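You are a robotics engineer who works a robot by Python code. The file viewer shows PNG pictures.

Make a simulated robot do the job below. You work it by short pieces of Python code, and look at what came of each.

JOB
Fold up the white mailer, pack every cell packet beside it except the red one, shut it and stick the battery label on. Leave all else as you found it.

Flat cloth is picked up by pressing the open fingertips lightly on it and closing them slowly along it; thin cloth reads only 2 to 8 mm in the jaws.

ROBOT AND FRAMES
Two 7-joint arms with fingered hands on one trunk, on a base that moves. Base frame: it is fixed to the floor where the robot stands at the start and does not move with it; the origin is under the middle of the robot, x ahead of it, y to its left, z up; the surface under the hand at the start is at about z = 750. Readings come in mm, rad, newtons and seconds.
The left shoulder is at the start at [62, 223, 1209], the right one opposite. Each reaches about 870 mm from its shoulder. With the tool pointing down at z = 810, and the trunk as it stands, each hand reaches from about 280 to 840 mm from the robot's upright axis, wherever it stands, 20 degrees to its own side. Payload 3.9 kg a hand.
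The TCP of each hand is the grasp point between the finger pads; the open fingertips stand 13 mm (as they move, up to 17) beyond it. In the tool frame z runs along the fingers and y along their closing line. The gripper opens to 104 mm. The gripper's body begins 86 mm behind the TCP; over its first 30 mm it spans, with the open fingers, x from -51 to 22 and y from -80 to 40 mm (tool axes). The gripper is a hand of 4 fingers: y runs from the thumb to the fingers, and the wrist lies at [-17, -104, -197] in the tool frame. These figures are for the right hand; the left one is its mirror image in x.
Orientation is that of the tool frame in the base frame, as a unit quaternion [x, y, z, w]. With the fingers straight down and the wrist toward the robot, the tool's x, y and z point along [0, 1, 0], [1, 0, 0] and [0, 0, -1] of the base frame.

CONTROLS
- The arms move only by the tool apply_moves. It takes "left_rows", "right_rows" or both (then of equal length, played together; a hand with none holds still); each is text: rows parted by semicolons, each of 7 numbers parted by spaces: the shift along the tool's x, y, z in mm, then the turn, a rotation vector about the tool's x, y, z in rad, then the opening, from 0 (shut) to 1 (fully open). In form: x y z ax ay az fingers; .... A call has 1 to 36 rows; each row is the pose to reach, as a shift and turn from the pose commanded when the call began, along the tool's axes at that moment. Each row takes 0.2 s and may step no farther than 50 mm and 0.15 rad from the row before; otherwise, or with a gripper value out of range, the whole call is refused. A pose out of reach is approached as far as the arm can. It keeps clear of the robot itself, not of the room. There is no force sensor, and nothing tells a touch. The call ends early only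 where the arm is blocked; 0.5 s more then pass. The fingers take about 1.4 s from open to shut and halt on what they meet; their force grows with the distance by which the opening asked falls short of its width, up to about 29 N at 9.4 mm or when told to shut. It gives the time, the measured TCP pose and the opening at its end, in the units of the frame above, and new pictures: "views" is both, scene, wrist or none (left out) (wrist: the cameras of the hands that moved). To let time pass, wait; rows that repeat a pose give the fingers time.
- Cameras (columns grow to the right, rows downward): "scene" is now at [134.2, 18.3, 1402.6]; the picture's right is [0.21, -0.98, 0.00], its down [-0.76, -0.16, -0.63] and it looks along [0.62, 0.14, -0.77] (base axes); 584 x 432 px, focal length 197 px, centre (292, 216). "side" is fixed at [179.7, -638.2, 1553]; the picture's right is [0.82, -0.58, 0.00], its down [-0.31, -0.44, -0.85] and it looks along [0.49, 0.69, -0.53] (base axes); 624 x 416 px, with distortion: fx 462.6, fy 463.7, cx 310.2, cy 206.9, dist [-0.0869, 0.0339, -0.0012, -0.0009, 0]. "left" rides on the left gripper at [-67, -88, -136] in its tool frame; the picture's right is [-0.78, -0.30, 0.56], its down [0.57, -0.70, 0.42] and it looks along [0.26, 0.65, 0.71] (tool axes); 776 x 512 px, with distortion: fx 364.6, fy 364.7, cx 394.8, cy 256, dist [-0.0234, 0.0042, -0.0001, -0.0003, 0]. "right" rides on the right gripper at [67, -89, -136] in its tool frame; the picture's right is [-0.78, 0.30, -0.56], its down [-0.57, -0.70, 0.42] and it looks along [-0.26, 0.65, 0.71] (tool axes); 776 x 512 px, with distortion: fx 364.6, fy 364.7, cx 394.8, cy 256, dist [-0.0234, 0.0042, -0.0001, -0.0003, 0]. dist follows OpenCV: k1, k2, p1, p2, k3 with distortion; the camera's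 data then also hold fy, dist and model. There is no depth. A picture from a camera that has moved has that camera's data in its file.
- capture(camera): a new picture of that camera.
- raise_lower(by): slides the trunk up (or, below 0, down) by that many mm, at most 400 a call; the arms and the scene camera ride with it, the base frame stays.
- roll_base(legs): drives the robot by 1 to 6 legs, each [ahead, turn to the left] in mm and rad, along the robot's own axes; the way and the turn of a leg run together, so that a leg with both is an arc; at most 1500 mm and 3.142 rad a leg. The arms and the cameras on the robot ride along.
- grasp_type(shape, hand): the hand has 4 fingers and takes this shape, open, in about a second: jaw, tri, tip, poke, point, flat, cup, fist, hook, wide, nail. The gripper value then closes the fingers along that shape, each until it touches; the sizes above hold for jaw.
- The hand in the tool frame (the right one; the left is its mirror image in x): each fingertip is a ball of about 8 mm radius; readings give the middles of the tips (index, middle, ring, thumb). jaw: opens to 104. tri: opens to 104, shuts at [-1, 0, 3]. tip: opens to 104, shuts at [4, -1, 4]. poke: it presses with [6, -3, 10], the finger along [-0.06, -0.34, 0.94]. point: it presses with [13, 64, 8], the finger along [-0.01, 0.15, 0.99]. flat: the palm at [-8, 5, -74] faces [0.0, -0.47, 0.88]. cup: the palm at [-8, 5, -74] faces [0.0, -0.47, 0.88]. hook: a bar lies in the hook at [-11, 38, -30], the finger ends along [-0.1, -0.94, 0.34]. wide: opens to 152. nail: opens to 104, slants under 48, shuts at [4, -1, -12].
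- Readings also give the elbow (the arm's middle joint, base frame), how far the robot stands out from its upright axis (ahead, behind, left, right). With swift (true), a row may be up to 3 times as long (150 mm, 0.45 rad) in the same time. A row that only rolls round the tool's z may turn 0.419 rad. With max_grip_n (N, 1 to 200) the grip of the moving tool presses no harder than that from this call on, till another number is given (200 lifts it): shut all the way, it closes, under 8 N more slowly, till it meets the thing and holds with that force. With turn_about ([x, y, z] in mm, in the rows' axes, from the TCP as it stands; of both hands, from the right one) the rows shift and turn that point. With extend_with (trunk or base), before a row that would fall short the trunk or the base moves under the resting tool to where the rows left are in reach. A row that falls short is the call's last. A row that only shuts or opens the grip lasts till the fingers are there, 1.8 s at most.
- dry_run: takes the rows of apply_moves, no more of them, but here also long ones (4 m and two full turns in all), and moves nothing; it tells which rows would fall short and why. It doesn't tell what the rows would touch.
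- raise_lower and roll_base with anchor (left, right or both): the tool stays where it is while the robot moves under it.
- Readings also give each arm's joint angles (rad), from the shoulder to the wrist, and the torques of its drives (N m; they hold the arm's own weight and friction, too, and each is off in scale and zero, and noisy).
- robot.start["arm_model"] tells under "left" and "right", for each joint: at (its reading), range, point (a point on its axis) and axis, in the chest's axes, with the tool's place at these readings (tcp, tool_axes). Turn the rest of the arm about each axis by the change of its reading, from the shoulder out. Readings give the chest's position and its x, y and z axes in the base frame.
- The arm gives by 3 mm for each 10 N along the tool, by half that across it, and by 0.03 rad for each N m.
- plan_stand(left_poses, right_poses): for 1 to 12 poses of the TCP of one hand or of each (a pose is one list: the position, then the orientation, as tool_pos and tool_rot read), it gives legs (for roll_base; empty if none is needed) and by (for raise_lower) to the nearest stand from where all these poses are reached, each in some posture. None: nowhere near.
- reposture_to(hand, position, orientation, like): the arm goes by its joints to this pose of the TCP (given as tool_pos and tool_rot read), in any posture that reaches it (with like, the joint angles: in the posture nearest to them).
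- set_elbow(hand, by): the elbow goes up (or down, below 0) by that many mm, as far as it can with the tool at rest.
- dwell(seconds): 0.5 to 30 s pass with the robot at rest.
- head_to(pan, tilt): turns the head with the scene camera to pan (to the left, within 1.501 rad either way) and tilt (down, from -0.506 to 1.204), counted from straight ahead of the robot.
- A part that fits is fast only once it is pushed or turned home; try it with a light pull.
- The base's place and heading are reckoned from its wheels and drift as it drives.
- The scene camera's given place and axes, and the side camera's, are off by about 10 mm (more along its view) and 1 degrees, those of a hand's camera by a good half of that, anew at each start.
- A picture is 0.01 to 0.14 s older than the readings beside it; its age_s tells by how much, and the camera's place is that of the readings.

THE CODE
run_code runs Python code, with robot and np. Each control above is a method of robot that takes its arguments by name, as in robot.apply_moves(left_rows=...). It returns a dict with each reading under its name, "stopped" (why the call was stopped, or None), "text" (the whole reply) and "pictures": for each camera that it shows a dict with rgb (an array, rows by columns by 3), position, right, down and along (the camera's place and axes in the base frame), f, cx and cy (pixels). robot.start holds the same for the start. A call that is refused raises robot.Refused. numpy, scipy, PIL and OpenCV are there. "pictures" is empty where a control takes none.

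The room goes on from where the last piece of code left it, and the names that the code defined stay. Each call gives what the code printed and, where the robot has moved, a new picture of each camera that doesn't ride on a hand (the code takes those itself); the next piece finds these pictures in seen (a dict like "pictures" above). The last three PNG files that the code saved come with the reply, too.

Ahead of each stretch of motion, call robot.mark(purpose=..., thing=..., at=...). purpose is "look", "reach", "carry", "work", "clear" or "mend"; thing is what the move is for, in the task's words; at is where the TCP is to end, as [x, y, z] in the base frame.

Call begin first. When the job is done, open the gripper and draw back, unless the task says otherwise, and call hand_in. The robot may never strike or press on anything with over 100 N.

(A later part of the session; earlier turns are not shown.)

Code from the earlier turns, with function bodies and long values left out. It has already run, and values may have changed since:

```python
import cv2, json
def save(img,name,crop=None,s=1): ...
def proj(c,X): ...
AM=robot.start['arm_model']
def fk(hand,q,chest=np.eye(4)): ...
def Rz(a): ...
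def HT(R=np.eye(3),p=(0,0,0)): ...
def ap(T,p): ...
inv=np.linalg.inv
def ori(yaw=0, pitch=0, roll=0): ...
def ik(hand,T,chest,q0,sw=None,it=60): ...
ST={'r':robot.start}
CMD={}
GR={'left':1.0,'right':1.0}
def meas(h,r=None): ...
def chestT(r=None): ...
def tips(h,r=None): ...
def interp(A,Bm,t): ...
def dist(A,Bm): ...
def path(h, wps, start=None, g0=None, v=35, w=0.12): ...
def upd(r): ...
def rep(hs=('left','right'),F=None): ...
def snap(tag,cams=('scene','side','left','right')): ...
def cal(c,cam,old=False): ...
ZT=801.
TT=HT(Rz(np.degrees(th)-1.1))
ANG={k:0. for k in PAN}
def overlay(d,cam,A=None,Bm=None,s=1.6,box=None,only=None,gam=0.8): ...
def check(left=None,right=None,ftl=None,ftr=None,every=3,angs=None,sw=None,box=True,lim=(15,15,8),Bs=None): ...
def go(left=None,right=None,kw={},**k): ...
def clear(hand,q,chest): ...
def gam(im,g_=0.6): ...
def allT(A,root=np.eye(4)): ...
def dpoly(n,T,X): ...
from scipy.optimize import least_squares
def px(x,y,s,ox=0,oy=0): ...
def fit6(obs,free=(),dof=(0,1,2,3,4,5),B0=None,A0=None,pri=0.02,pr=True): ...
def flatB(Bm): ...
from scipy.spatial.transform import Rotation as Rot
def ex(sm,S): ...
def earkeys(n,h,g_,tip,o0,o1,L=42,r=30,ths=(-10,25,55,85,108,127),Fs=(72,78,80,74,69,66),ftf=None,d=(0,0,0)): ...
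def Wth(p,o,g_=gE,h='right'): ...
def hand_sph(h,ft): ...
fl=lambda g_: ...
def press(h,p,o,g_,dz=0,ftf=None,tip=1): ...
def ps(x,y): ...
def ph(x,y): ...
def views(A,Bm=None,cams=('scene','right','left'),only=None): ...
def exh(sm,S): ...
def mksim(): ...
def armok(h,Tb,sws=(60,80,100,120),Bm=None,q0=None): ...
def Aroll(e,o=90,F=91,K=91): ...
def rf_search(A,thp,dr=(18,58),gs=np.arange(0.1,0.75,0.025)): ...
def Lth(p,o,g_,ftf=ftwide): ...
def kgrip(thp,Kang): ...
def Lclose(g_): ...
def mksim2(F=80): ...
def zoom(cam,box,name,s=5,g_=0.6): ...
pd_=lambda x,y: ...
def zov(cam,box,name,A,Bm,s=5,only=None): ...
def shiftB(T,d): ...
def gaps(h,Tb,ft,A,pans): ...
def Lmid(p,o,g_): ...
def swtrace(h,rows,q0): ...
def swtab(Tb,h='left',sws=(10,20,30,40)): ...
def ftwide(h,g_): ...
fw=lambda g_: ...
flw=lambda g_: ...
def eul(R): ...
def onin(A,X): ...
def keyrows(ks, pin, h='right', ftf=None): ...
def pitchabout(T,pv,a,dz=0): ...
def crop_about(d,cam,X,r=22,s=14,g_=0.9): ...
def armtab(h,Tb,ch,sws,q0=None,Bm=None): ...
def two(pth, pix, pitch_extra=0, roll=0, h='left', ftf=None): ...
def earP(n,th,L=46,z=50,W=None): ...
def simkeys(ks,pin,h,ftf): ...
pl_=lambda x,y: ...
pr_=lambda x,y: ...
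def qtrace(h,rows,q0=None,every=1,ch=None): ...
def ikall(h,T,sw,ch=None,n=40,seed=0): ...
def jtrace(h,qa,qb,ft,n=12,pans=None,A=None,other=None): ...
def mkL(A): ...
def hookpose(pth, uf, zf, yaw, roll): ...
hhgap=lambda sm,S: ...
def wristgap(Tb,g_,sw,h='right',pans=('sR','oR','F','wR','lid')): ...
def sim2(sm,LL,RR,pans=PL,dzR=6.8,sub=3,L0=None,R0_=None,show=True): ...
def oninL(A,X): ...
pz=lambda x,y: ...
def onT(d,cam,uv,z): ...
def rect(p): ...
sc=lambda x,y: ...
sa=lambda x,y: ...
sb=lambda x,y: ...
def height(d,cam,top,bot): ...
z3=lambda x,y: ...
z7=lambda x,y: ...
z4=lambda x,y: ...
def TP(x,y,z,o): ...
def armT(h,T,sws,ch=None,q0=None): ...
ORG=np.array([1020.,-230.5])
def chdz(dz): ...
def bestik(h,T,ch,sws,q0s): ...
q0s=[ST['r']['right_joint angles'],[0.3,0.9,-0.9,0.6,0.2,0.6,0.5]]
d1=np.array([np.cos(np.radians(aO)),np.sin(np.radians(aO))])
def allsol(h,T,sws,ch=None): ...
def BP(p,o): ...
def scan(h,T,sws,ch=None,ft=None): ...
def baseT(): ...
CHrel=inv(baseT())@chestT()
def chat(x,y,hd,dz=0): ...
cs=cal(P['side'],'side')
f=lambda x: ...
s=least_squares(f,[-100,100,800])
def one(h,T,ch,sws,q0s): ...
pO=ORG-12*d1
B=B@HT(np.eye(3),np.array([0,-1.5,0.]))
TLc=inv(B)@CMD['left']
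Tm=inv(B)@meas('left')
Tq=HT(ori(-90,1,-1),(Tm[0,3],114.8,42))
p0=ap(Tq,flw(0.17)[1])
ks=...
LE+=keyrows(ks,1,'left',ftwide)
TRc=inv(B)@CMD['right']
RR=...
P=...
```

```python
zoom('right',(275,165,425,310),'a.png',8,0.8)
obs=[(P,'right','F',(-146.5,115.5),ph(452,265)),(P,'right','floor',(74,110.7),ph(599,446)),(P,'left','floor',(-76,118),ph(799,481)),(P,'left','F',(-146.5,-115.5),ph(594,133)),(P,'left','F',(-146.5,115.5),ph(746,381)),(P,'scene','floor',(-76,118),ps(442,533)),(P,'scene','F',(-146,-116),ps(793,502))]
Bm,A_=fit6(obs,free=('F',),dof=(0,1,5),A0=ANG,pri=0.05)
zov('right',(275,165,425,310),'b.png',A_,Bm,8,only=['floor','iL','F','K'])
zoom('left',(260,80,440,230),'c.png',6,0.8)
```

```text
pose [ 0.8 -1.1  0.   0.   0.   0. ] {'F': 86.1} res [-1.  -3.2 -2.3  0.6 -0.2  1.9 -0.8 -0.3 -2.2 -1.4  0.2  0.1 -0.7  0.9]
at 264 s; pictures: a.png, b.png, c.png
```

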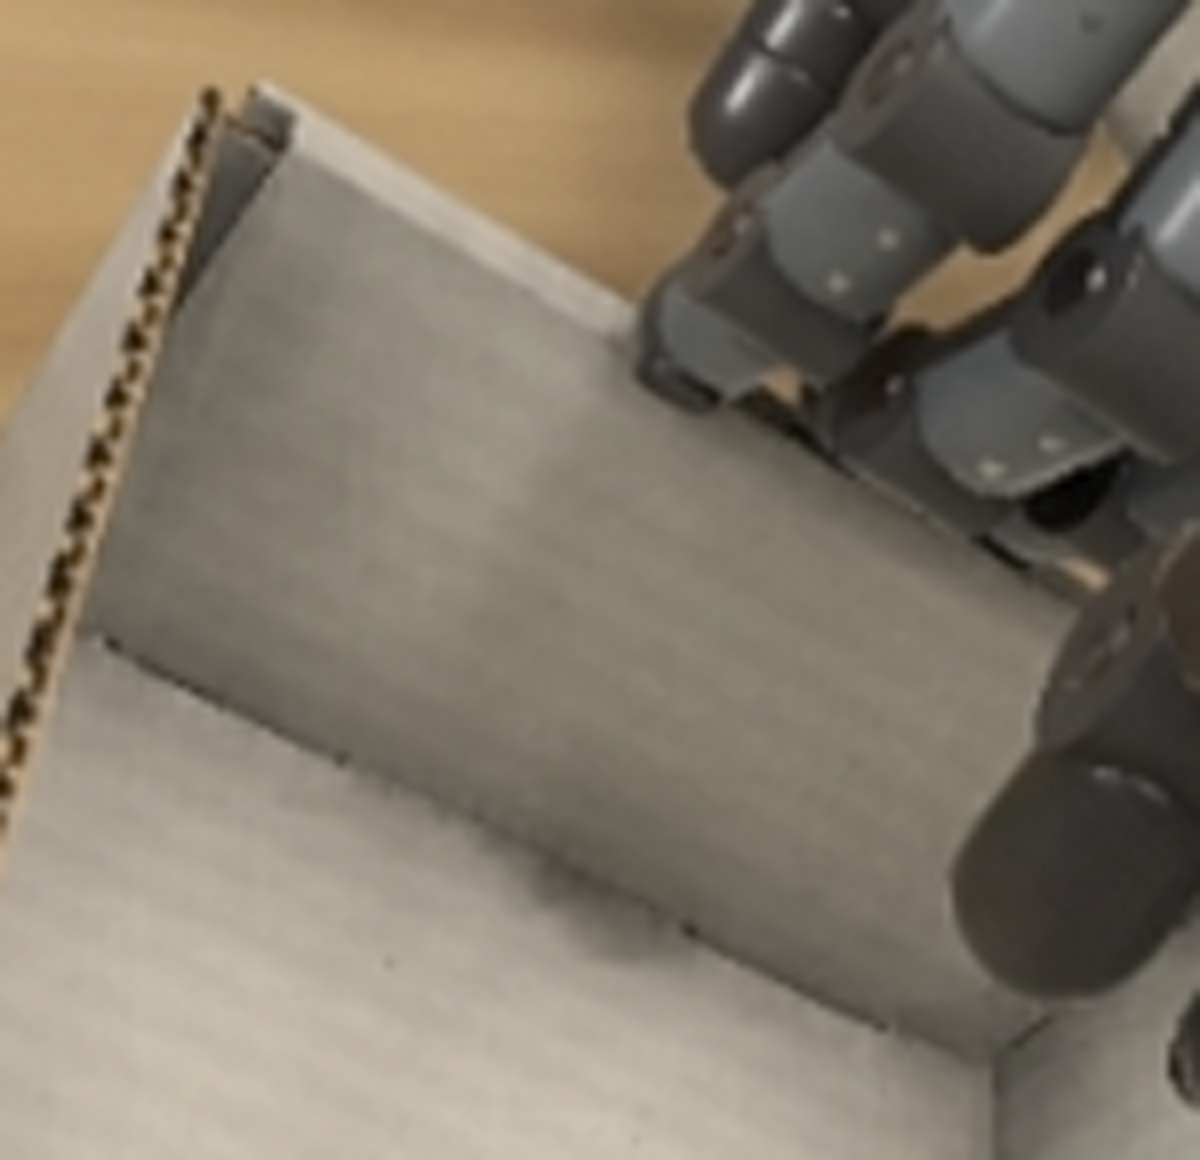

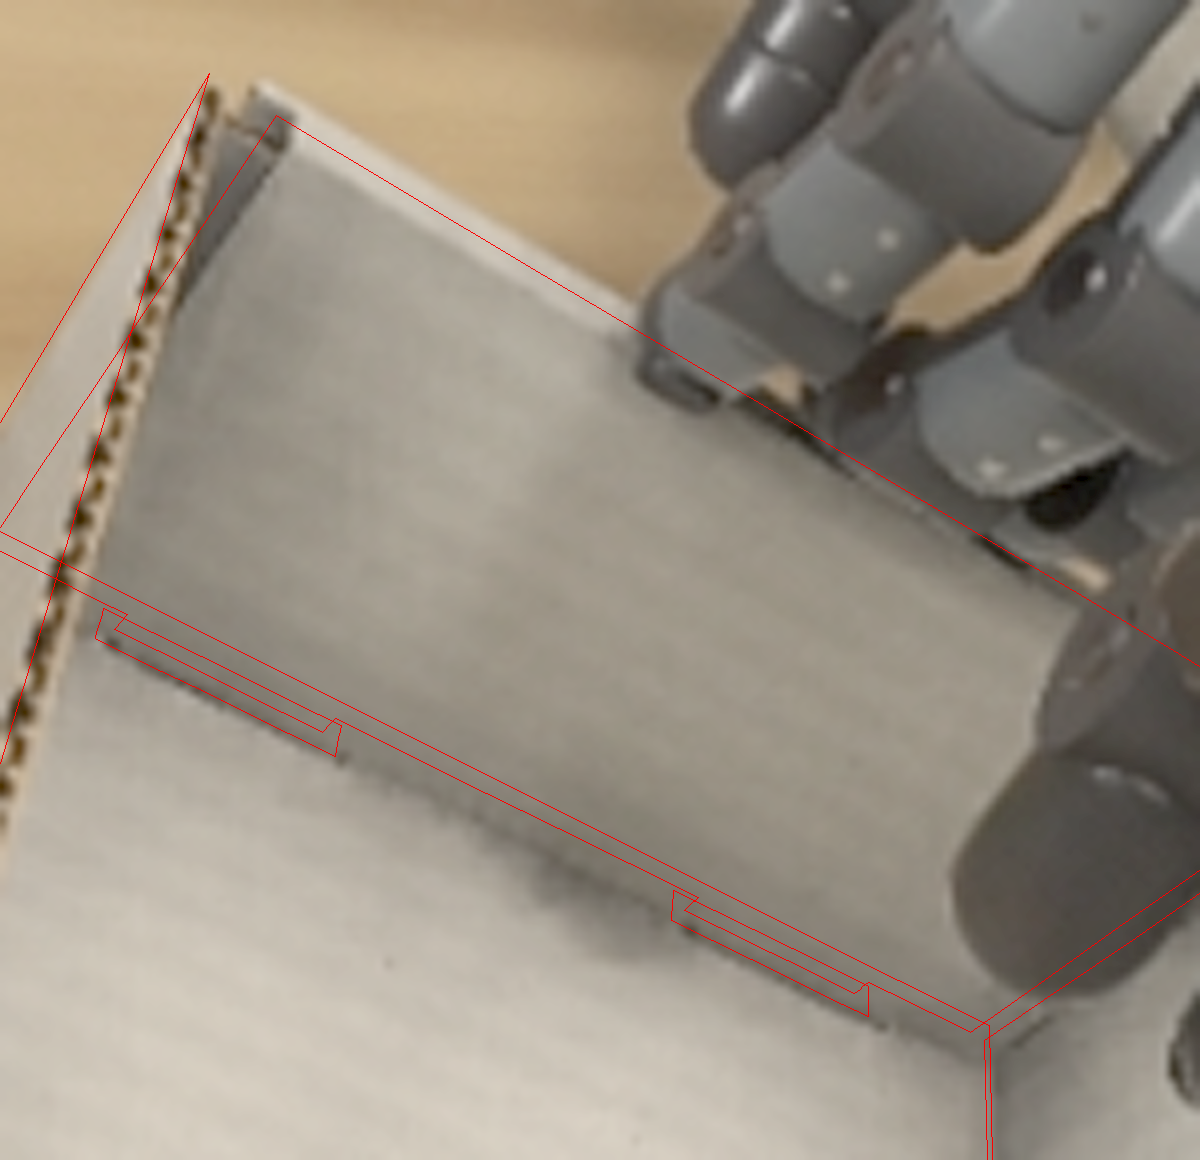

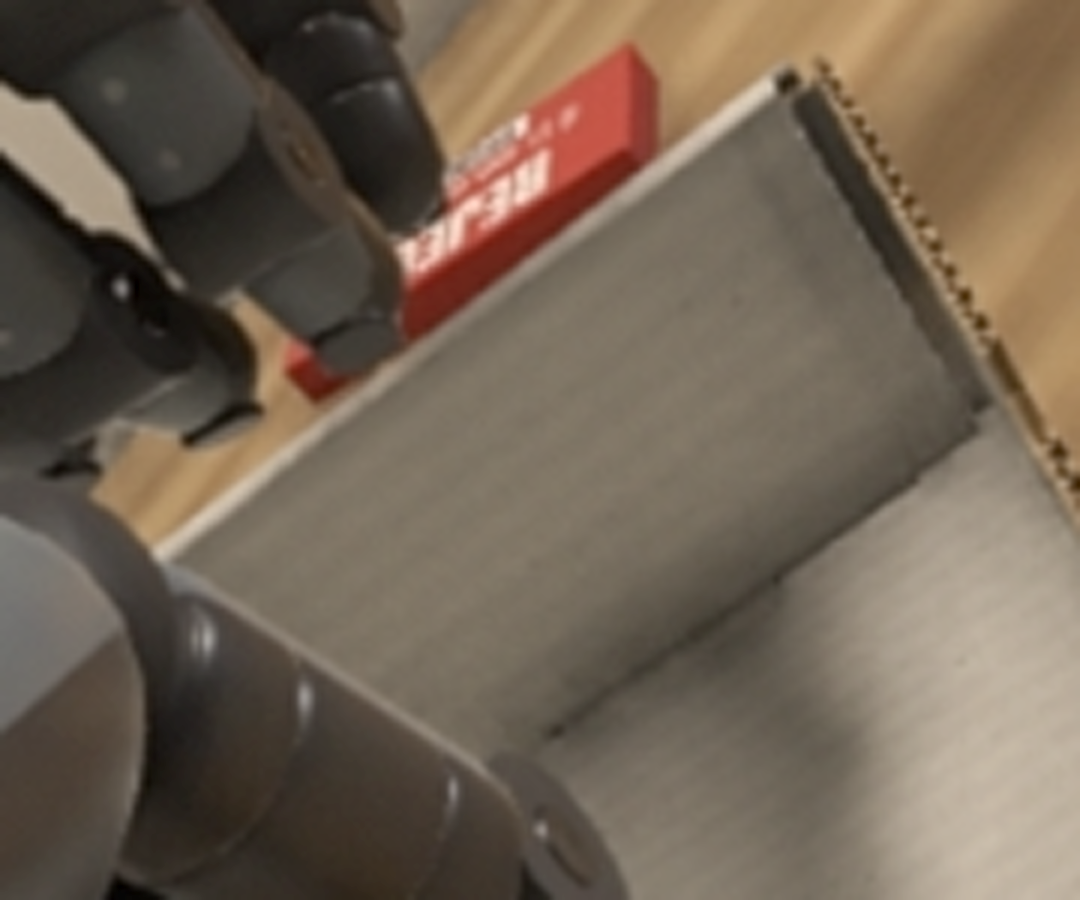

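```python
B=flatB(Bm); ANG.update(F=86.1)
zoom('scene',(480,305,584,432),'a.png',9,0.8)
print('blue R',rect(onT(P,'right',[ph(203,68),ph(375,135),ph(389,185),ph(204,123)],12)))
print('green R',onT(P,'right',[ph(8,46),ph(149,109),ph(72,240)],12))
BLU=np.array([464.,227.]); aB=-12.6; GRN=np.array([512.5,92.5]); aG=-26.
def graspT(h,c,yaw,off,z,pit=1,roll=0):
    R=ori(yaw,pit,roll); ex=R[:,0].copy(); ex[2]=0; ex/=np.linalg.norm(ex)
    p=np.array([c[0],c[1],ZT+z])-ex*off
    return TT@HT(R,p)
qL=ST['r']['left_joint angles']
print('blue',armT('left',graspT('left',BLU,aB,10,13.5),(0,15,30,45)))
print('blue hover',armT('left',graspT('left',BLU,aB,10,110),(0,15,30,45)))
print('place',armT('left',BP((0,40,16),(-86,1,0)),(0,15,30,45)))
print('place hover',armT('left',BP((-10,45,105),(-86,1,0)),(0,15,30,45)))
print('green',armT('left',graspT('left',GRN,aG-90,10,13.5),(15,30,45,60),q0=[0.4,0.1,-1,1.3,1.2,-0.5,-1.6]))
print('green low trunk',armT('left',graspT('left',GRN,aG-90,10,13.5),(15,30,45,60),ch=chdz(-90),q0=[0.4,0.1,-1,1.3,1.2,-0.5,-1.6]))
```

```text
blue R ('c', array([463.5, 227.9]), 'e1 110.1 @77.8', 'e2 55.4 @-13.4')
green R [[452.8  92.6]
 [476.8 142.1]
 [574.7  93.8]]
blue sw0 e0 c272 w158 [-0.32, 0.42, -1.07, 1.82, -0.24, -0.66, 0.27]
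   sw15 e0 c284 w95 [-0.12, 0.55, -1.25, 1.81, -0.32, -0.66, 0.6]
   sw30 e0 c284 w40 [0.1, 0.63, -1.46, 1.81, -0.38, -0.69, 0.92]
   sw45 e0 c284 w-3 [0.35, 0.67, -1.7, 1.8, -0.42, -0.72, 1.22]
blue hover sw0 e0 c302 w155 [-0.36, 0.46, -1.08, 2.15, -0.21, -0.93, 0.2]
   sw15 e0 c306 w85 [-0.14, 0.61, -1.24, 2.16, -0.23, -0.93, 0.48]
   sw30 e0 c306 w22 [0.11, 0.73, -1.43, 2.16, -0.25, -0.93, 0.77]
   sw45 e0 c306 w-28 [0.39, 0.78, -1.66, 2.16, -0.27, -0.94, 1.06]
place sw0 e0 c272 w170 [0.51, -0.25, -0.71, 0.81, 0.56, -0.74, -0.64]
   sw15 e0 c270 w147 [0.57, -0.16, -0.89, 0.85, 0.69, -0.69, -0.52]
   sw30 e0 c269 w125 [0.64, -0.09, -1.07, 0.87, 0.8, -0.62, -0.41]
   sw45 e0 c270 w105 [0.72, -0.03, -1.26, 0.9, 0.91, -0.55, -0.28]
place hover sw0 e0 c269 w173 [0.36, -0.2, -0.7, 1.26, 0.4, -1.04, -0.51]
   sw15 e0 c267 w132 [0.45, -0.06, -0.85, 1.29, 0.52, -0.98, -0.36]
   sw30 e0 c267 w93 [0.56, 0.06, -1.02, 1.32, 0.64, -0.89, -0.22]
   sw45 e0 c269 w59 [0.69, 0.15, -1.18, 1.34, 0.73, -0.79, -0.06]
green sw15 e0 c159 w161 [0.27, -0.05, -1.18, 1.34, 0.89, -1.42, -1.53]
   sw30 e0 c163 w127 [0.42, 0.02, -1.32, 1.36, 1.07, -1.31, -1.45]
   sw45 e0 c165 w99 [0.58, 0.06, -1.46, 1.38, 1.24, -1.17, -1.38]
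   sw60 e0 c167 w80 [0.74, 0.08, -1.6, 1.39, 1.4, -1.03, -1.34]
green low trunk sw15 e0 c167 w147 [0.27, 0.0, -1.14, 1.65, 0.9, -1.62, -1.35]
   sw30 e0 c171 w103 [0.44, 0.1, -1.26, 1.68, 1.07, -1.48, -1.26]
   sw45 e0 c171 w67 [0.62, 0.16, -1.38, 1.7, 1.23, -1.32, -1.18]
   sw60 e0 c171 w43 [0.81, 0.2, -1.51, 1.71, 1.38, -1.14, -1.14]
at 264 s; pictures: a.png
```

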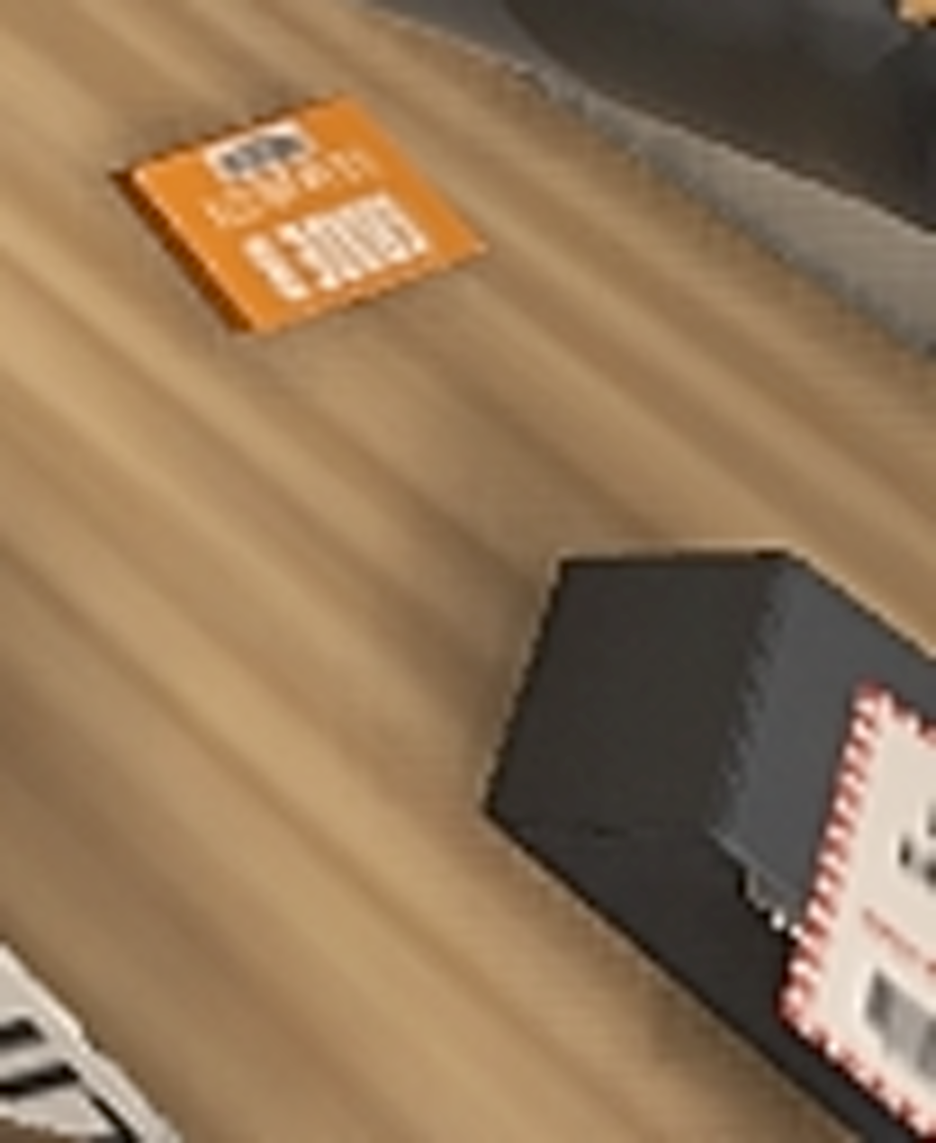

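```python
z9=lambda x,y: px(x,y,9,480*9,305*9)
print('orange scene',rect(onT(P,'scene',[z9(128,172),z9(345,92),z9(490,250),z9(255,337)],12)))
print('block',onT(P,'scene',[z9(482,810),z9(560,555)],0),onT(P,'scene',[z9(712,830),z9(785,550),z9(778,1015),z9(865,682)],71))
TLc=inv(B)@CMD['left']
L1=[(B@HT(ori(-87,5,-3),TLc[:3,3]+[-4,1,18]),0.3),(B@HT(ori(-84,4,-2),TLc[:3,3]+[-22,8,36]),0.40),(B@HT(ori(-80,3,-1),TLc[:3,3]+[-50,22,42]),0.48)]
qa=qtrace('left',L1,every=3)
Th=graspT('left',BLU,aB,10,48); qb,e=ik('left',Th,chestT(),[-0.3,0.42,-1.07,1.9,-0.24,-0.66,0.27],4); print(qb,e)
jtrace('left',qa,qb,flw(0.48),n=8)
```

```text
orange scene ('c', array([1020. , -232.7]), 'e1 113.1 @-25.0', 'e2 57.1 @-115.1')
block [[ 868.3 -332.7]
 [ 973.4 -332.2]] [[ 868.5 -333.1]
 [ 974.4 -333.6]
 [ 832.4 -354.1]
 [ 950.5 -356.7]]
2 e0 sw25 card305 wall80 elbw80 [0.16, 0.34, -0.97, 1.88, 0.42, -0.98, -0.12]
[-0.3  0.5 -1.1  1.9 -0.2 -0.8  0.3] 0.006484644367507712
0.00 tcp [-70. 159. 118.] [-80.   3.  -1.] sw25 (286, 79, 105.1) sL 33 
0.12 tcp [-80. 171. 104.] [-77.   2.  -1.] sw23 (285, 86, 91.2) oL 20 
0.25 tcp [-92. 184.  91.] [-74.   2.  -0.] sw22 (281, 92, 78.7) oL 19 
0.38 tcp [-105.  195.   80.] [-72.   1.  -0.] sw20 (275, 99, 67.7) oL 27 
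0.50 tcp [-120.  206.   70.] [-70.   1.   0.] sw17 (269, 107, 58.3) oL 36 
0.62 tcp [-136.  216.   62.] [-68.   1.   0.] sw15 (264, 114, 50.4) oL 49 
0.75 tcp [-153.  225.   55.] [-66.   1.   0.] sw12 (257, 122, 44.0) oL 63 
0.88 tcp [-172.  233.   51.] [-65.   1.   0.] sw8 (247, 130, 39.4) oL 77 
1.00 tcp [-192.  240.   48.] [-64.   1.   0.] sw4 (235, 138, 36.4) oL 94
at 264 s; pictures: none, as the robot has not moved
```

```python
def posq(T): return dict(position=[float(x) for x in T[:3,3]],orientation=[float(x) for x in Rot.from_matrix(T[:3,:3]).as_quat()])
def repo(h,T,q):
    r=upd(robot.reposture_to(hand=h,like=[float(x) for x in q],**posq(T))); CMD[h]=T.copy(); print('stopped',r['stopped']); rep([h]); return r
robot.mark(purpose='reach',thing='blue cell packet',at=list(map(float,graspT('left',BLU,aB,10,13.5)[:3,3])))
if go(L1,None,ftl=flw,ftr=fw,box=False,every=0,lim=(60,50,10)):
    repo('left',Th,qb)
    P=snap('d2')
    def pk(c,a,z0=0,L=110,W=56,H=12):
        R=Rz(a); o=[]
        for z in (z0,z0+H):
            o.append(ap(TT,np.array([[c[0],c[1],ZT+z]])+np.array([[L/2,W/2,0],[L/2,-W/2,0],[-L/2,-W/2,0],[-L/2,W/2,0]])@R.T))
        return o
    def pkov(d,cam,pks,name,s=1.5,box=None):
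        c=cal(d[cam],cam); im=c['rgb']; x0=y0=0
        if box: x0,y0,x1,y1=box; im=im[y0:y1,x0:x1]
        im=gam(cv2.resize(im,None,fx=s,fy=s,interpolation=cv2.INTER_CUBIC),0.8).copy()
        for p in pks:
            for ring in p:
                pl=np.vstack([np.linspace(ring[i],ring[(i+1)%4],8) for i in range(4)]); uv=((proj(c,pl)-[x0,y0]+.5)*s-.5).round().astype(np.int32); cv2.polylines(im,[uv],False,(255,0,0),1)
        save(im,name)
    pkov(P,'left',[pk(BLU,aB+90),pk(GRN,aG)],'a.png'); zoom('right',(275,165,425,310),'b.png',7,0.8)
    print(ap(inv(TT),tips('left'))-[0,0,ZT])
```

```text
DRY 3 ['every row is in reach']
left wide w 74.1 tcp [-72.6 159.8 120.4] err [-2.2  1.1  2.1] 0.004 sw 24 clr 306 80 q [0.159, 0.346, -0.967, 1.897, 0.421, -0.991, -0.124]
   tips [[-75.8, 114.2, 119.1], [-53.9, 118.4, 118.0], [-33.0, 121.8, 120.9], [-79.9, 204.2, 114.1]]
stopped None
left wide w 74.1 tcp [-193.2  239.4   47.7] err [-1.  -0.3 -0.3] 0.001 sw 3 clr 284 142 q [-0.295, 0.473, -1.108, 1.955, -0.232, -0.757, 0.297]
   tips [[-183.4, 194.8, 44.5], [-163.6, 205.1, 43.8], [-144.5, 214.2, 47.2], [-213.4, 279.3, 43.3]]
[[502.3 195.9  44.5]
 [506.7 217.8  43.8]
 [511.7 238.3  47.2]
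 [417.7 225.7  43.3]]
at 268 s; pictures: scene, side, a.png, b.png
```

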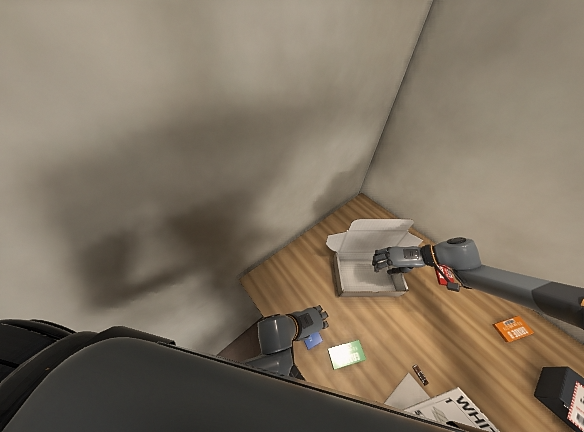

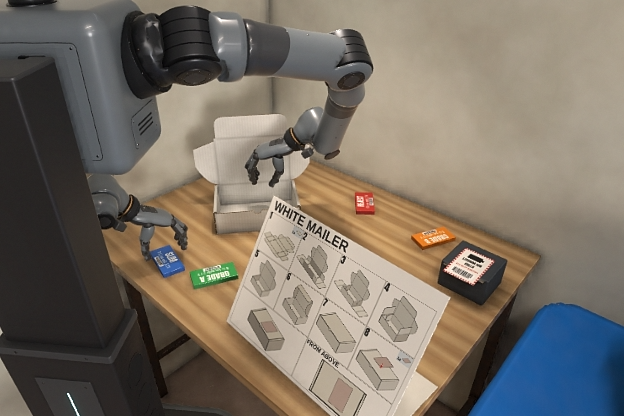

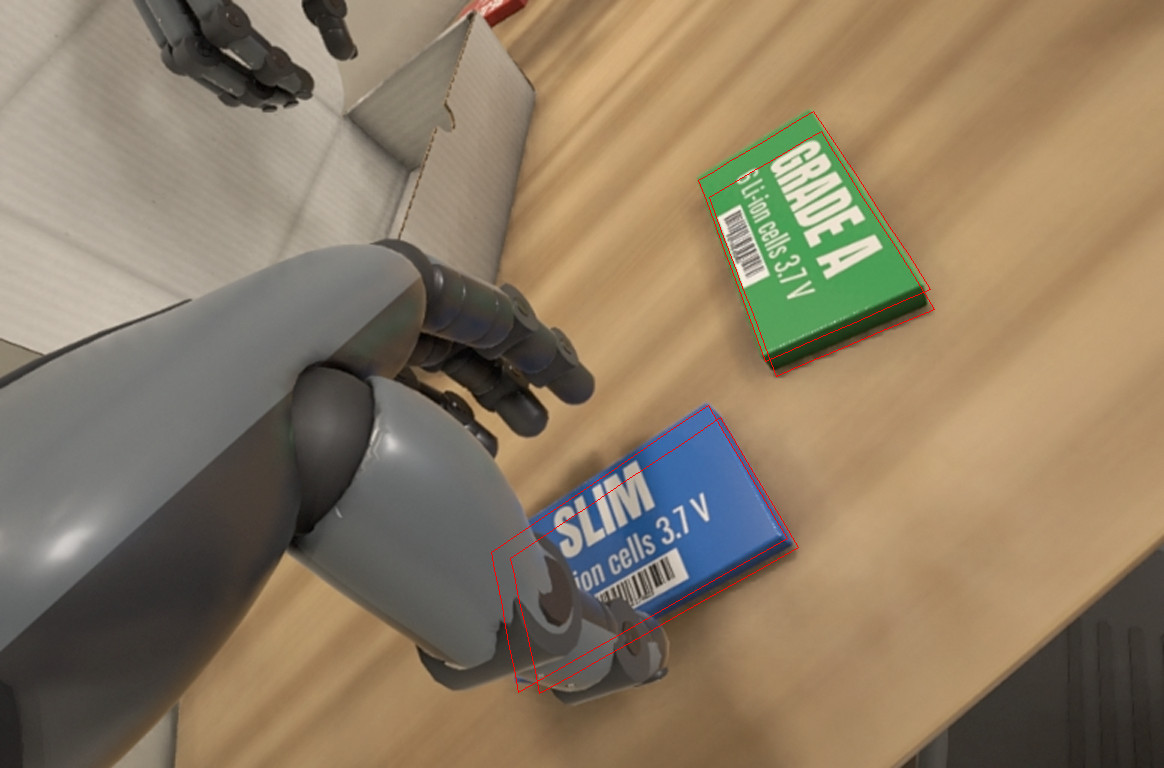

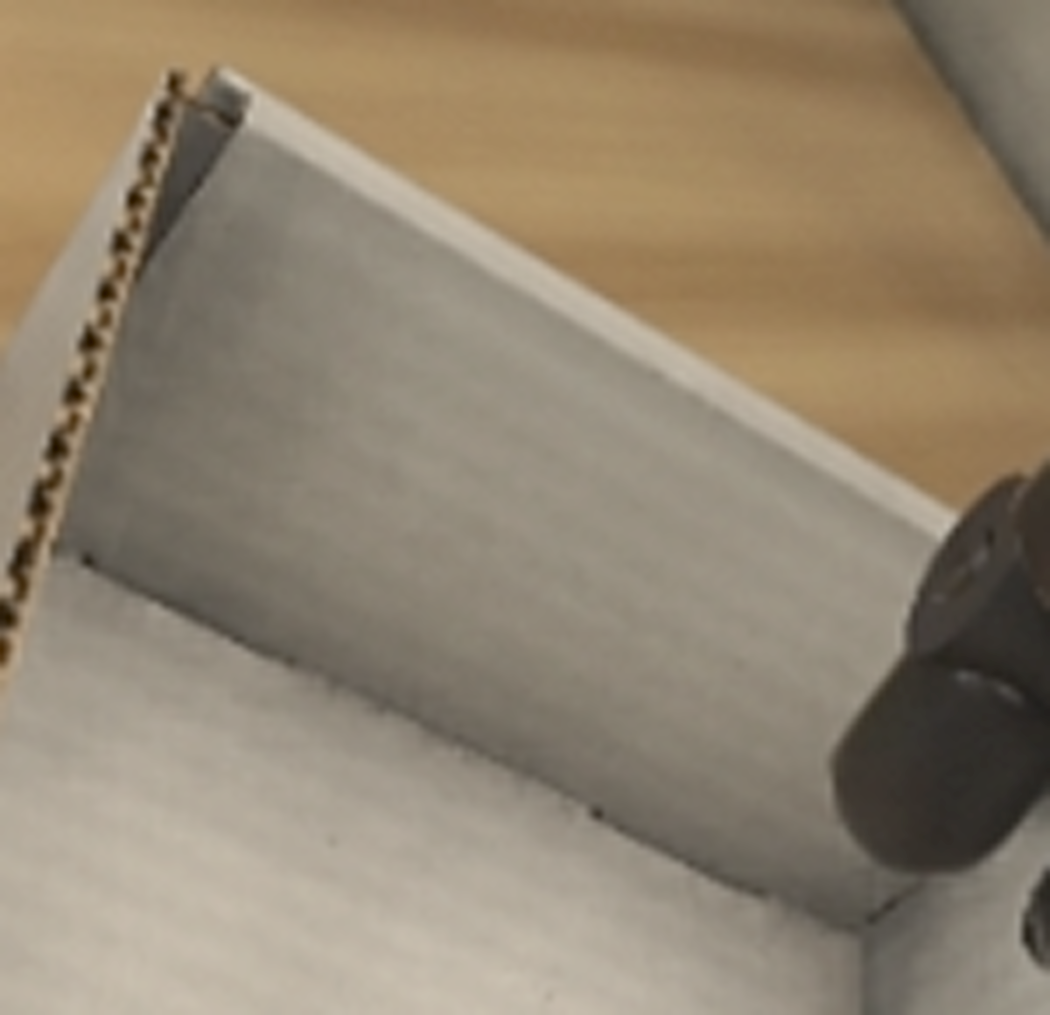

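```python
Tg=graspT('left',BLU+[0.3,0.5],aB,10,13.5)
LE=[(interp(CMD['left'],Tg,t),g_) for t,g_ in ((0.5,0.48),(0.88,0.47),(1,0.45))]+[(Tg,0.36),(Tg,0.27),(Tg,0.25)]
if go(LE,None,kw=dict(max_grip_n=15),ftl=flw,ftr=fw,box=False,every=0,lim=(60,50,10)):
    P=snap('d3'); pkov(P,'left',[pk(BLU,aB+90),pk(GRN,aG)],'a.png'); print(ST['r']['left_fingertips'])
```

```text
DRY 6 ['every row is in reach']
left wide w 50.6 tcp [-190.3  239.5   12.8] err [ 1.3 -0.3 -0.7] 0.001 sw 3 clr 273 148 q [-0.286, 0.436, -1.096, 1.82, -0.244, -0.661, 0.307]
   tips [[-184.0, 204.5, 9.7], [-164.7, 213.9, 9.8], [-146.0, 223.6, 13.6], [-205.3, 268.7, 9.5]]
[[-9.8, 34.1, 3.7], [11.7, 34.2, 3.6], [32.7, 33.9, -0.2], [-0.5, -32.9, 2.7]]
at 271 s; pictures: scene, side, a.png
```

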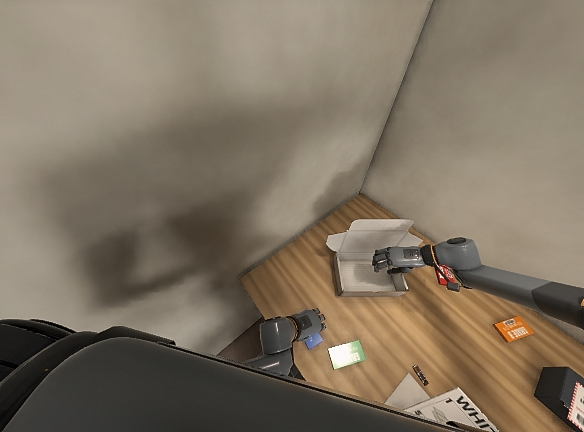

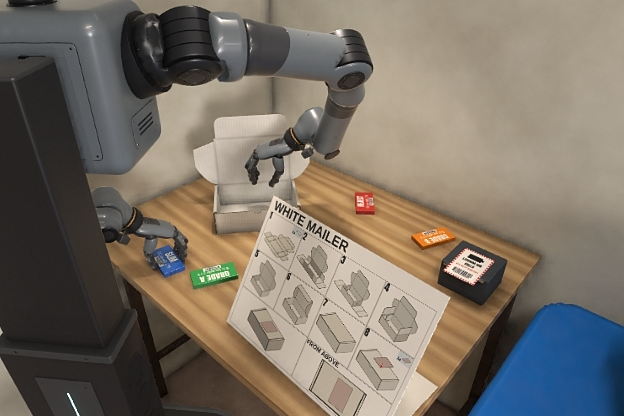

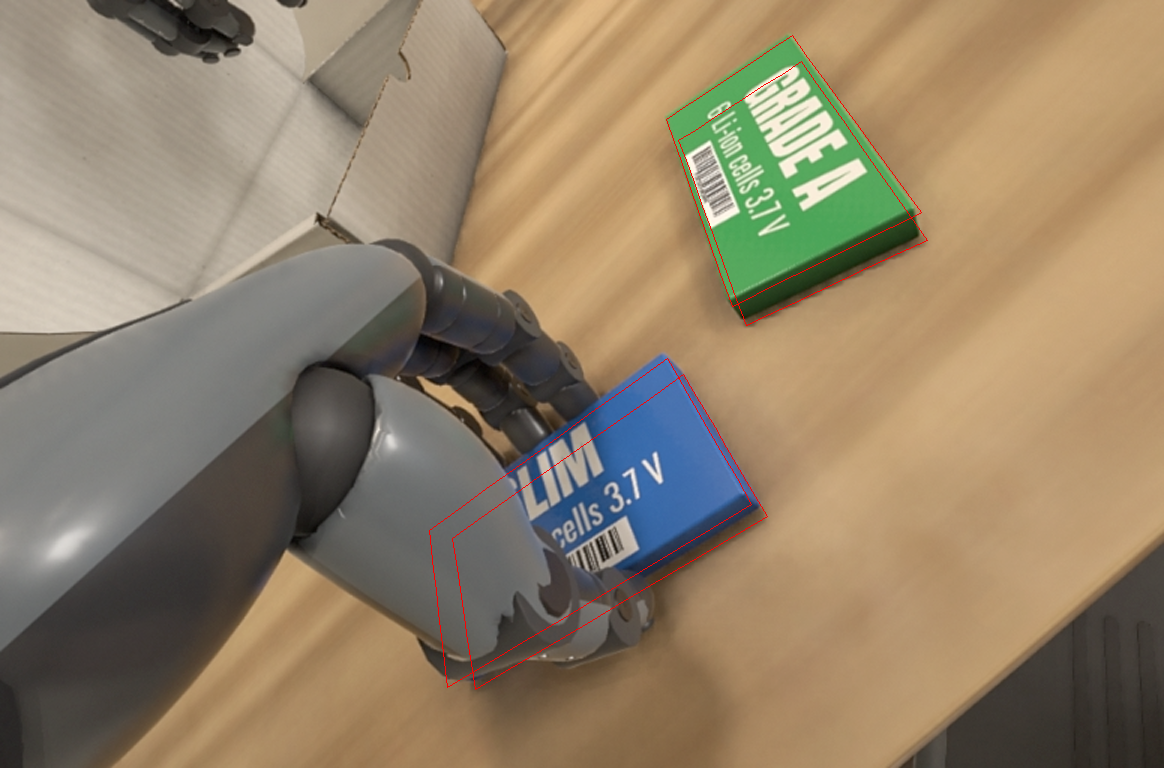

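```python
from scipy.interpolate import CubicSpline, PchipInterpolator
from scipy.spatial.transform import Slerp
def flow(h,wps,n,start=None,g0=None,ease=True):
    # smooth path through waypoints [(T,grip)], n rows, eased at both ends
    Ts=[CMD[h] if start is None else start]+[w[0] for w in wps]; gs=[GR[h] if g0 is None else g0]+[w[1] for w in wps]
    d=np.r_[0,np.cumsum([max(dist(a,b)[0],dist(a,b)[1]*250,1e-3) for a,b in zip(Ts[:-1],Ts[1:])])]; d/=d[-1]
    sp=PchipInterpolator(d,np.array([T[:3,3] for T in Ts])@B[:3,:3]); sl=Slerp(d,Rot.from_matrix([T[:3,:3] for T in Ts]))
    w=np.ones(n); 
    if ease and n>4: w[0]=0.5; w[-1]=0.35; w[-2]=0.75
    t=np.clip(np.cumsum(w)/w.sum(),0,1)
    rows=[(HT(sl(x).as_matrix(),B[:3,:3]@sp(x)),float(np.interp(x,d,gs))) for x in t]
    st=[dist(a[0],b[0]) for a,b in zip([(Ts[0],0)]+rows[:-1],rows)]; print(h,'max step %.0f mm %.3f rad'%(max(s[0] for s in st),max(s[1] for s in st)))
    return rows
def pkgap(Tb,c=(10,0.6,6.8),A=None):
    xs=np.array([[x,y,z] for x in np.linspace(-55,55,12) for y in (-28,0,28) for z in (-6,6)])+c; X=ap(Tb,xs); Ts=allT(A or ANG)
    g_={p:(dpoly(p,Ts[p],X)[0]-1.25).min() for p in ('F','K','lid','iL','oL','sL','iR','oR','sR','wL','wR')}; k=min(g_,key=g_.get); return k,round(g_[k]),round(X[:,2].min())
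def boxg(h,Tb,ft,A=None):
    g_=gaps(h,Tb,ft,A or ANG,('F','K','lid','tuck','iL','oL','sL','iR','oR','sR','wL','wR'))[0]; k=min(g_,key=lambda p:g_[p][0]); return k,g_[k]
Tp1=BP((-2,41,15.6),(-89,1,0))
LE=flow('left',[(BP((-186,232,55),(-65,1,0)),.25),(BP((-135,175,104),(-71,1,0)),.25),(BP((-45,80,112),(-83,1,0)),.25),(BP((-6,44,92),(-88,1,0)),.25),(BP((-2,41,55),(-89,1,0)),.25),(Tp1,.25)],15)
ORG=np.array([1020.,-231.5]); aO=-24.7
def orangeT(z,yaw=56,off=-27,roll=-6,pit=1.5):
    p=ORG+off*np.array([np.cos(np.radians(aO)),np.sin(np.radians(aO))]); return TP(p[0],p[1],z,(yaw,pit,roll))
TOh=orangeT(13.5+90+16)
RR=flow('right',[(BP((-75,-150,150),(52,8,-3)),.35),(TOh,.5)],15)
for i,(T,g_) in enumerate(LE): print(i,(inv(B)@T)[:3,3].round(),pkgap(inv(B)@T),boxg('left',inv(B)@T,flw(.34)),boxg('right',inv(B)@RR[i][0],fw(RR[i][1])))
print(boxg('left',inv(B)@Tp1,flw(.43)))
qtrace('left',LE,every=3); qtrace('right',RR,every=2); check(LE,RR,ftl=flw(.34),ftr=fw,box=False,every=3,lim=(60,50,10))
```

```text
left max step 33 mm 0.047 rad
right max step 35 mm 0.106 rad
0 [-191.  238.   29.] ('oL', 128, 16) ('oL', (95.0, 23)) ('lid', (57.6, 23))
1 [-186.  232.   56.] ('oL', 119, 43) ('oL', (88.1, 23)) ('iR', (50.4, 39))
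2 [-174.  218.   77.] ('oL', 100, 64) ('oL', (77.0, 23)) ('oR', (55.9, 39))
3 [-156.  198.   94.] ('oL', 73, 81) ('oL', (60.1, 26)) ('iR', (66.6, 9))
4 [-136.  176.  104.] ('oL', 48, 91) ('oL', (41.5, 29)) ('oR', (68.2, 9))
5 [-117.  156.  107.] ('oL', 27, 94) ('oL', (27.2, 29)) ('oR', (79.1, 9))
6 [-97. 134. 109.] ('sL', 21, 96) ('iL', (23.6, 19)) ('oR', (98.9, 9))
7 [-77. 112. 111.] ('sL', 22, 98) ('F', (25.5, 9)) ('oR', (124.3, 9))
8 [-56.  91. 112.] ('sL', 23, 99) ('oL', (25.8, 39)) ('oR', (152.9, 9))
9 [-34.  70. 110.] ('sL', 23, 97) ('iL', (23.8, 39)) ('oR', (183.4, 9))
10 [-12.  49.  99.] ('lid', 24, 86) ('iL', (25.8, 39)) ('oR', (215.3, 9))
11 [-4. 42. 79.] ('K', 16, 66) ('iL', (24.7, 38)) ('oR', (247.9, 7))
12 [-2. 41. 48.] ('K', 13, 35) ('iL', (20.8, 35)) ('oR', (281.1, 6))
13 [-2. 41. 26.] ('K', 11, 13) ('iL', (18.9, 33)) ('oR', (306.6, 6))
14 [-2. 41. 16.] ('K', 11, 2) ('iL', (18.8, 33)) ('oR', (318.6, 5))
('iL', (17.2, 33))
2 e0 sw9 card284 wall123 elbw123 [-0.19, 0.46, -1.13, 2.01, -0.12, -0.87, 0.24]
5 e0 sw19 card267 wall97 elbw97 [0.09, 0.34, -1.1, 1.92, 0.15, -0.99, 0.14]
8 e0 sw28 card259 wall81 elbw81 [0.38, 0.2, -1.06, 1.64, 0.44, -0.96, -0.03]
11 e0 sw34 card272 wall92 elbw92 [0.62, 0.04, -1.06, 1.2, 0.74, -0.81, -0.29]
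14 e0 sw33 card273 wall120 elbw120 [0.66, -0.07, -1.09, 0.89, 0.87, -0.64, -0.47]
1 e0 sw120 card202 wall458 elbw651 [0.87, 1.36, -1.75, 1.45, -0.14, 0.76, 0.87]
3 e0 sw125 card202 wall523 elbw686 [0.78, 1.51, -1.71, 1.51, -0.03, 0.68, 0.85]
5 e0 sw129 card203 wall536 elbw705 [0.7, 1.59, -1.68, 1.49, 0.1, 0.66, 0.81]
7 e0 sw134 card205 wall537 elbw715 [0.63, 1.62, -1.66, 1.42, 0.23, 0.66, 0.79]
9 e0 sw138 card208 wall538 elbw718 [0.57, 1.62, -1.66, 1.3, 0.36, 0.67, 0.8]
11 e0 sw141 card208 wall539 elbw716 [0.52, 1.56, -1.68, 1.12, 0.47, 0.69, 0.84]
13 e0 sw142 card202 wall539 elbw706 [0.48, 1.44, -1.72, 0.85, 0.55, 0.75, 0.93]
14 e0 sw142 card193 wall539 elbw702 [0.48, 1.4, -1.73, 0.77, 0.57, 0.77, 0.95]
 2 hh(243, m1, i1) | l e0 sw9 j6 -0.9 j7 0.2 env(236, 123, 65.2)  | r e0 sw122 j6 0.7 j7 0.9 env(177, 226, 130.1) 
 5 hh(247, m1, i1) | l e0 sw19 j6 -1.0 j7 0.1 env(244, 97, 95.3)  | r e0 sw129 j6 0.7 j7 0.8 env(186, 212, 134.3) 
 8 hh(280, i1, i1) | l e0 sw28 j6 -1.0 j7 -0.0 env(250, 81, 100.3)  | r e0 sw136 j6 0.7 j7 0.8 env(206, 189, 131.9) 
11 hh(330, arm, arm) | l e0 sw34 j6 -0.8 j7 -0.3 env(271, 91, 67.7)  | r e0 sw141 j6 0.7 j7 0.8 env(208, 129, 121.7) 
14 hh(321, arm, arm) | l e0 sw33 j6 -0.6 j7 -0.5 env(273, 119, 4.0)  | r e0 sw142 j6 0.8 j7 1.0 env(193, 87, 107.5)
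at 271 s; pictures: none, as the robot has not moved
```

```python
robot.mark(purpose='carry',thing='blue cell packet into the white mailer',at=list(map(float,Tp1[:3,3])))
if go(LE,RR,ftl=flw(.34),ftr=fw,box=False,every=0,lim=(60,50,10)):
    P=snap('d4'); views(ANG,B,['scene','left']); pkov(P,'right',[pk(ORG,aO)],'c.png'); print(ST['r']['left_fingertips'])
```

```text
DRY 15 ['every row is in reach']
left wide w 49.2 tcp [-1.3 41.5 15.3] err [ 0.7  0.5 -0.3] 0.005 sw 43 clr 275 108 q [0.716, -0.037, -1.203, 0.888, 0.972, -0.588, -0.424]
   tips [[-10.6, 8.2, 13.0], [9.7, 9.2, 12.2], [31.9, 8.1, 16.0], [-0.4, 74.2, 11.5]]
right wide w 75.9 tcp [-198.5 -452.9  119.3] err [-1.8 -2.5 -0.2] 0.005 sw 140 clr 188 539 q [0.463, 1.379, -1.717, 0.728, 0.55, 0.789, 0.976]
   tips [[-154.5, -438.4, 115.6], [-152.7, -460.6, 118.1], [-150.6, -482.1, 122.9], [-244.2, -458.1, 115.9]]
[[-9.7, 33.1, 3.0], [10.6, 32.4, 3.7], [32.7, 33.9, -0.2], [1.4, -32.8, 3.2]]
at 274 s; pictures: scene, side, a.png, b.png, c.png
```

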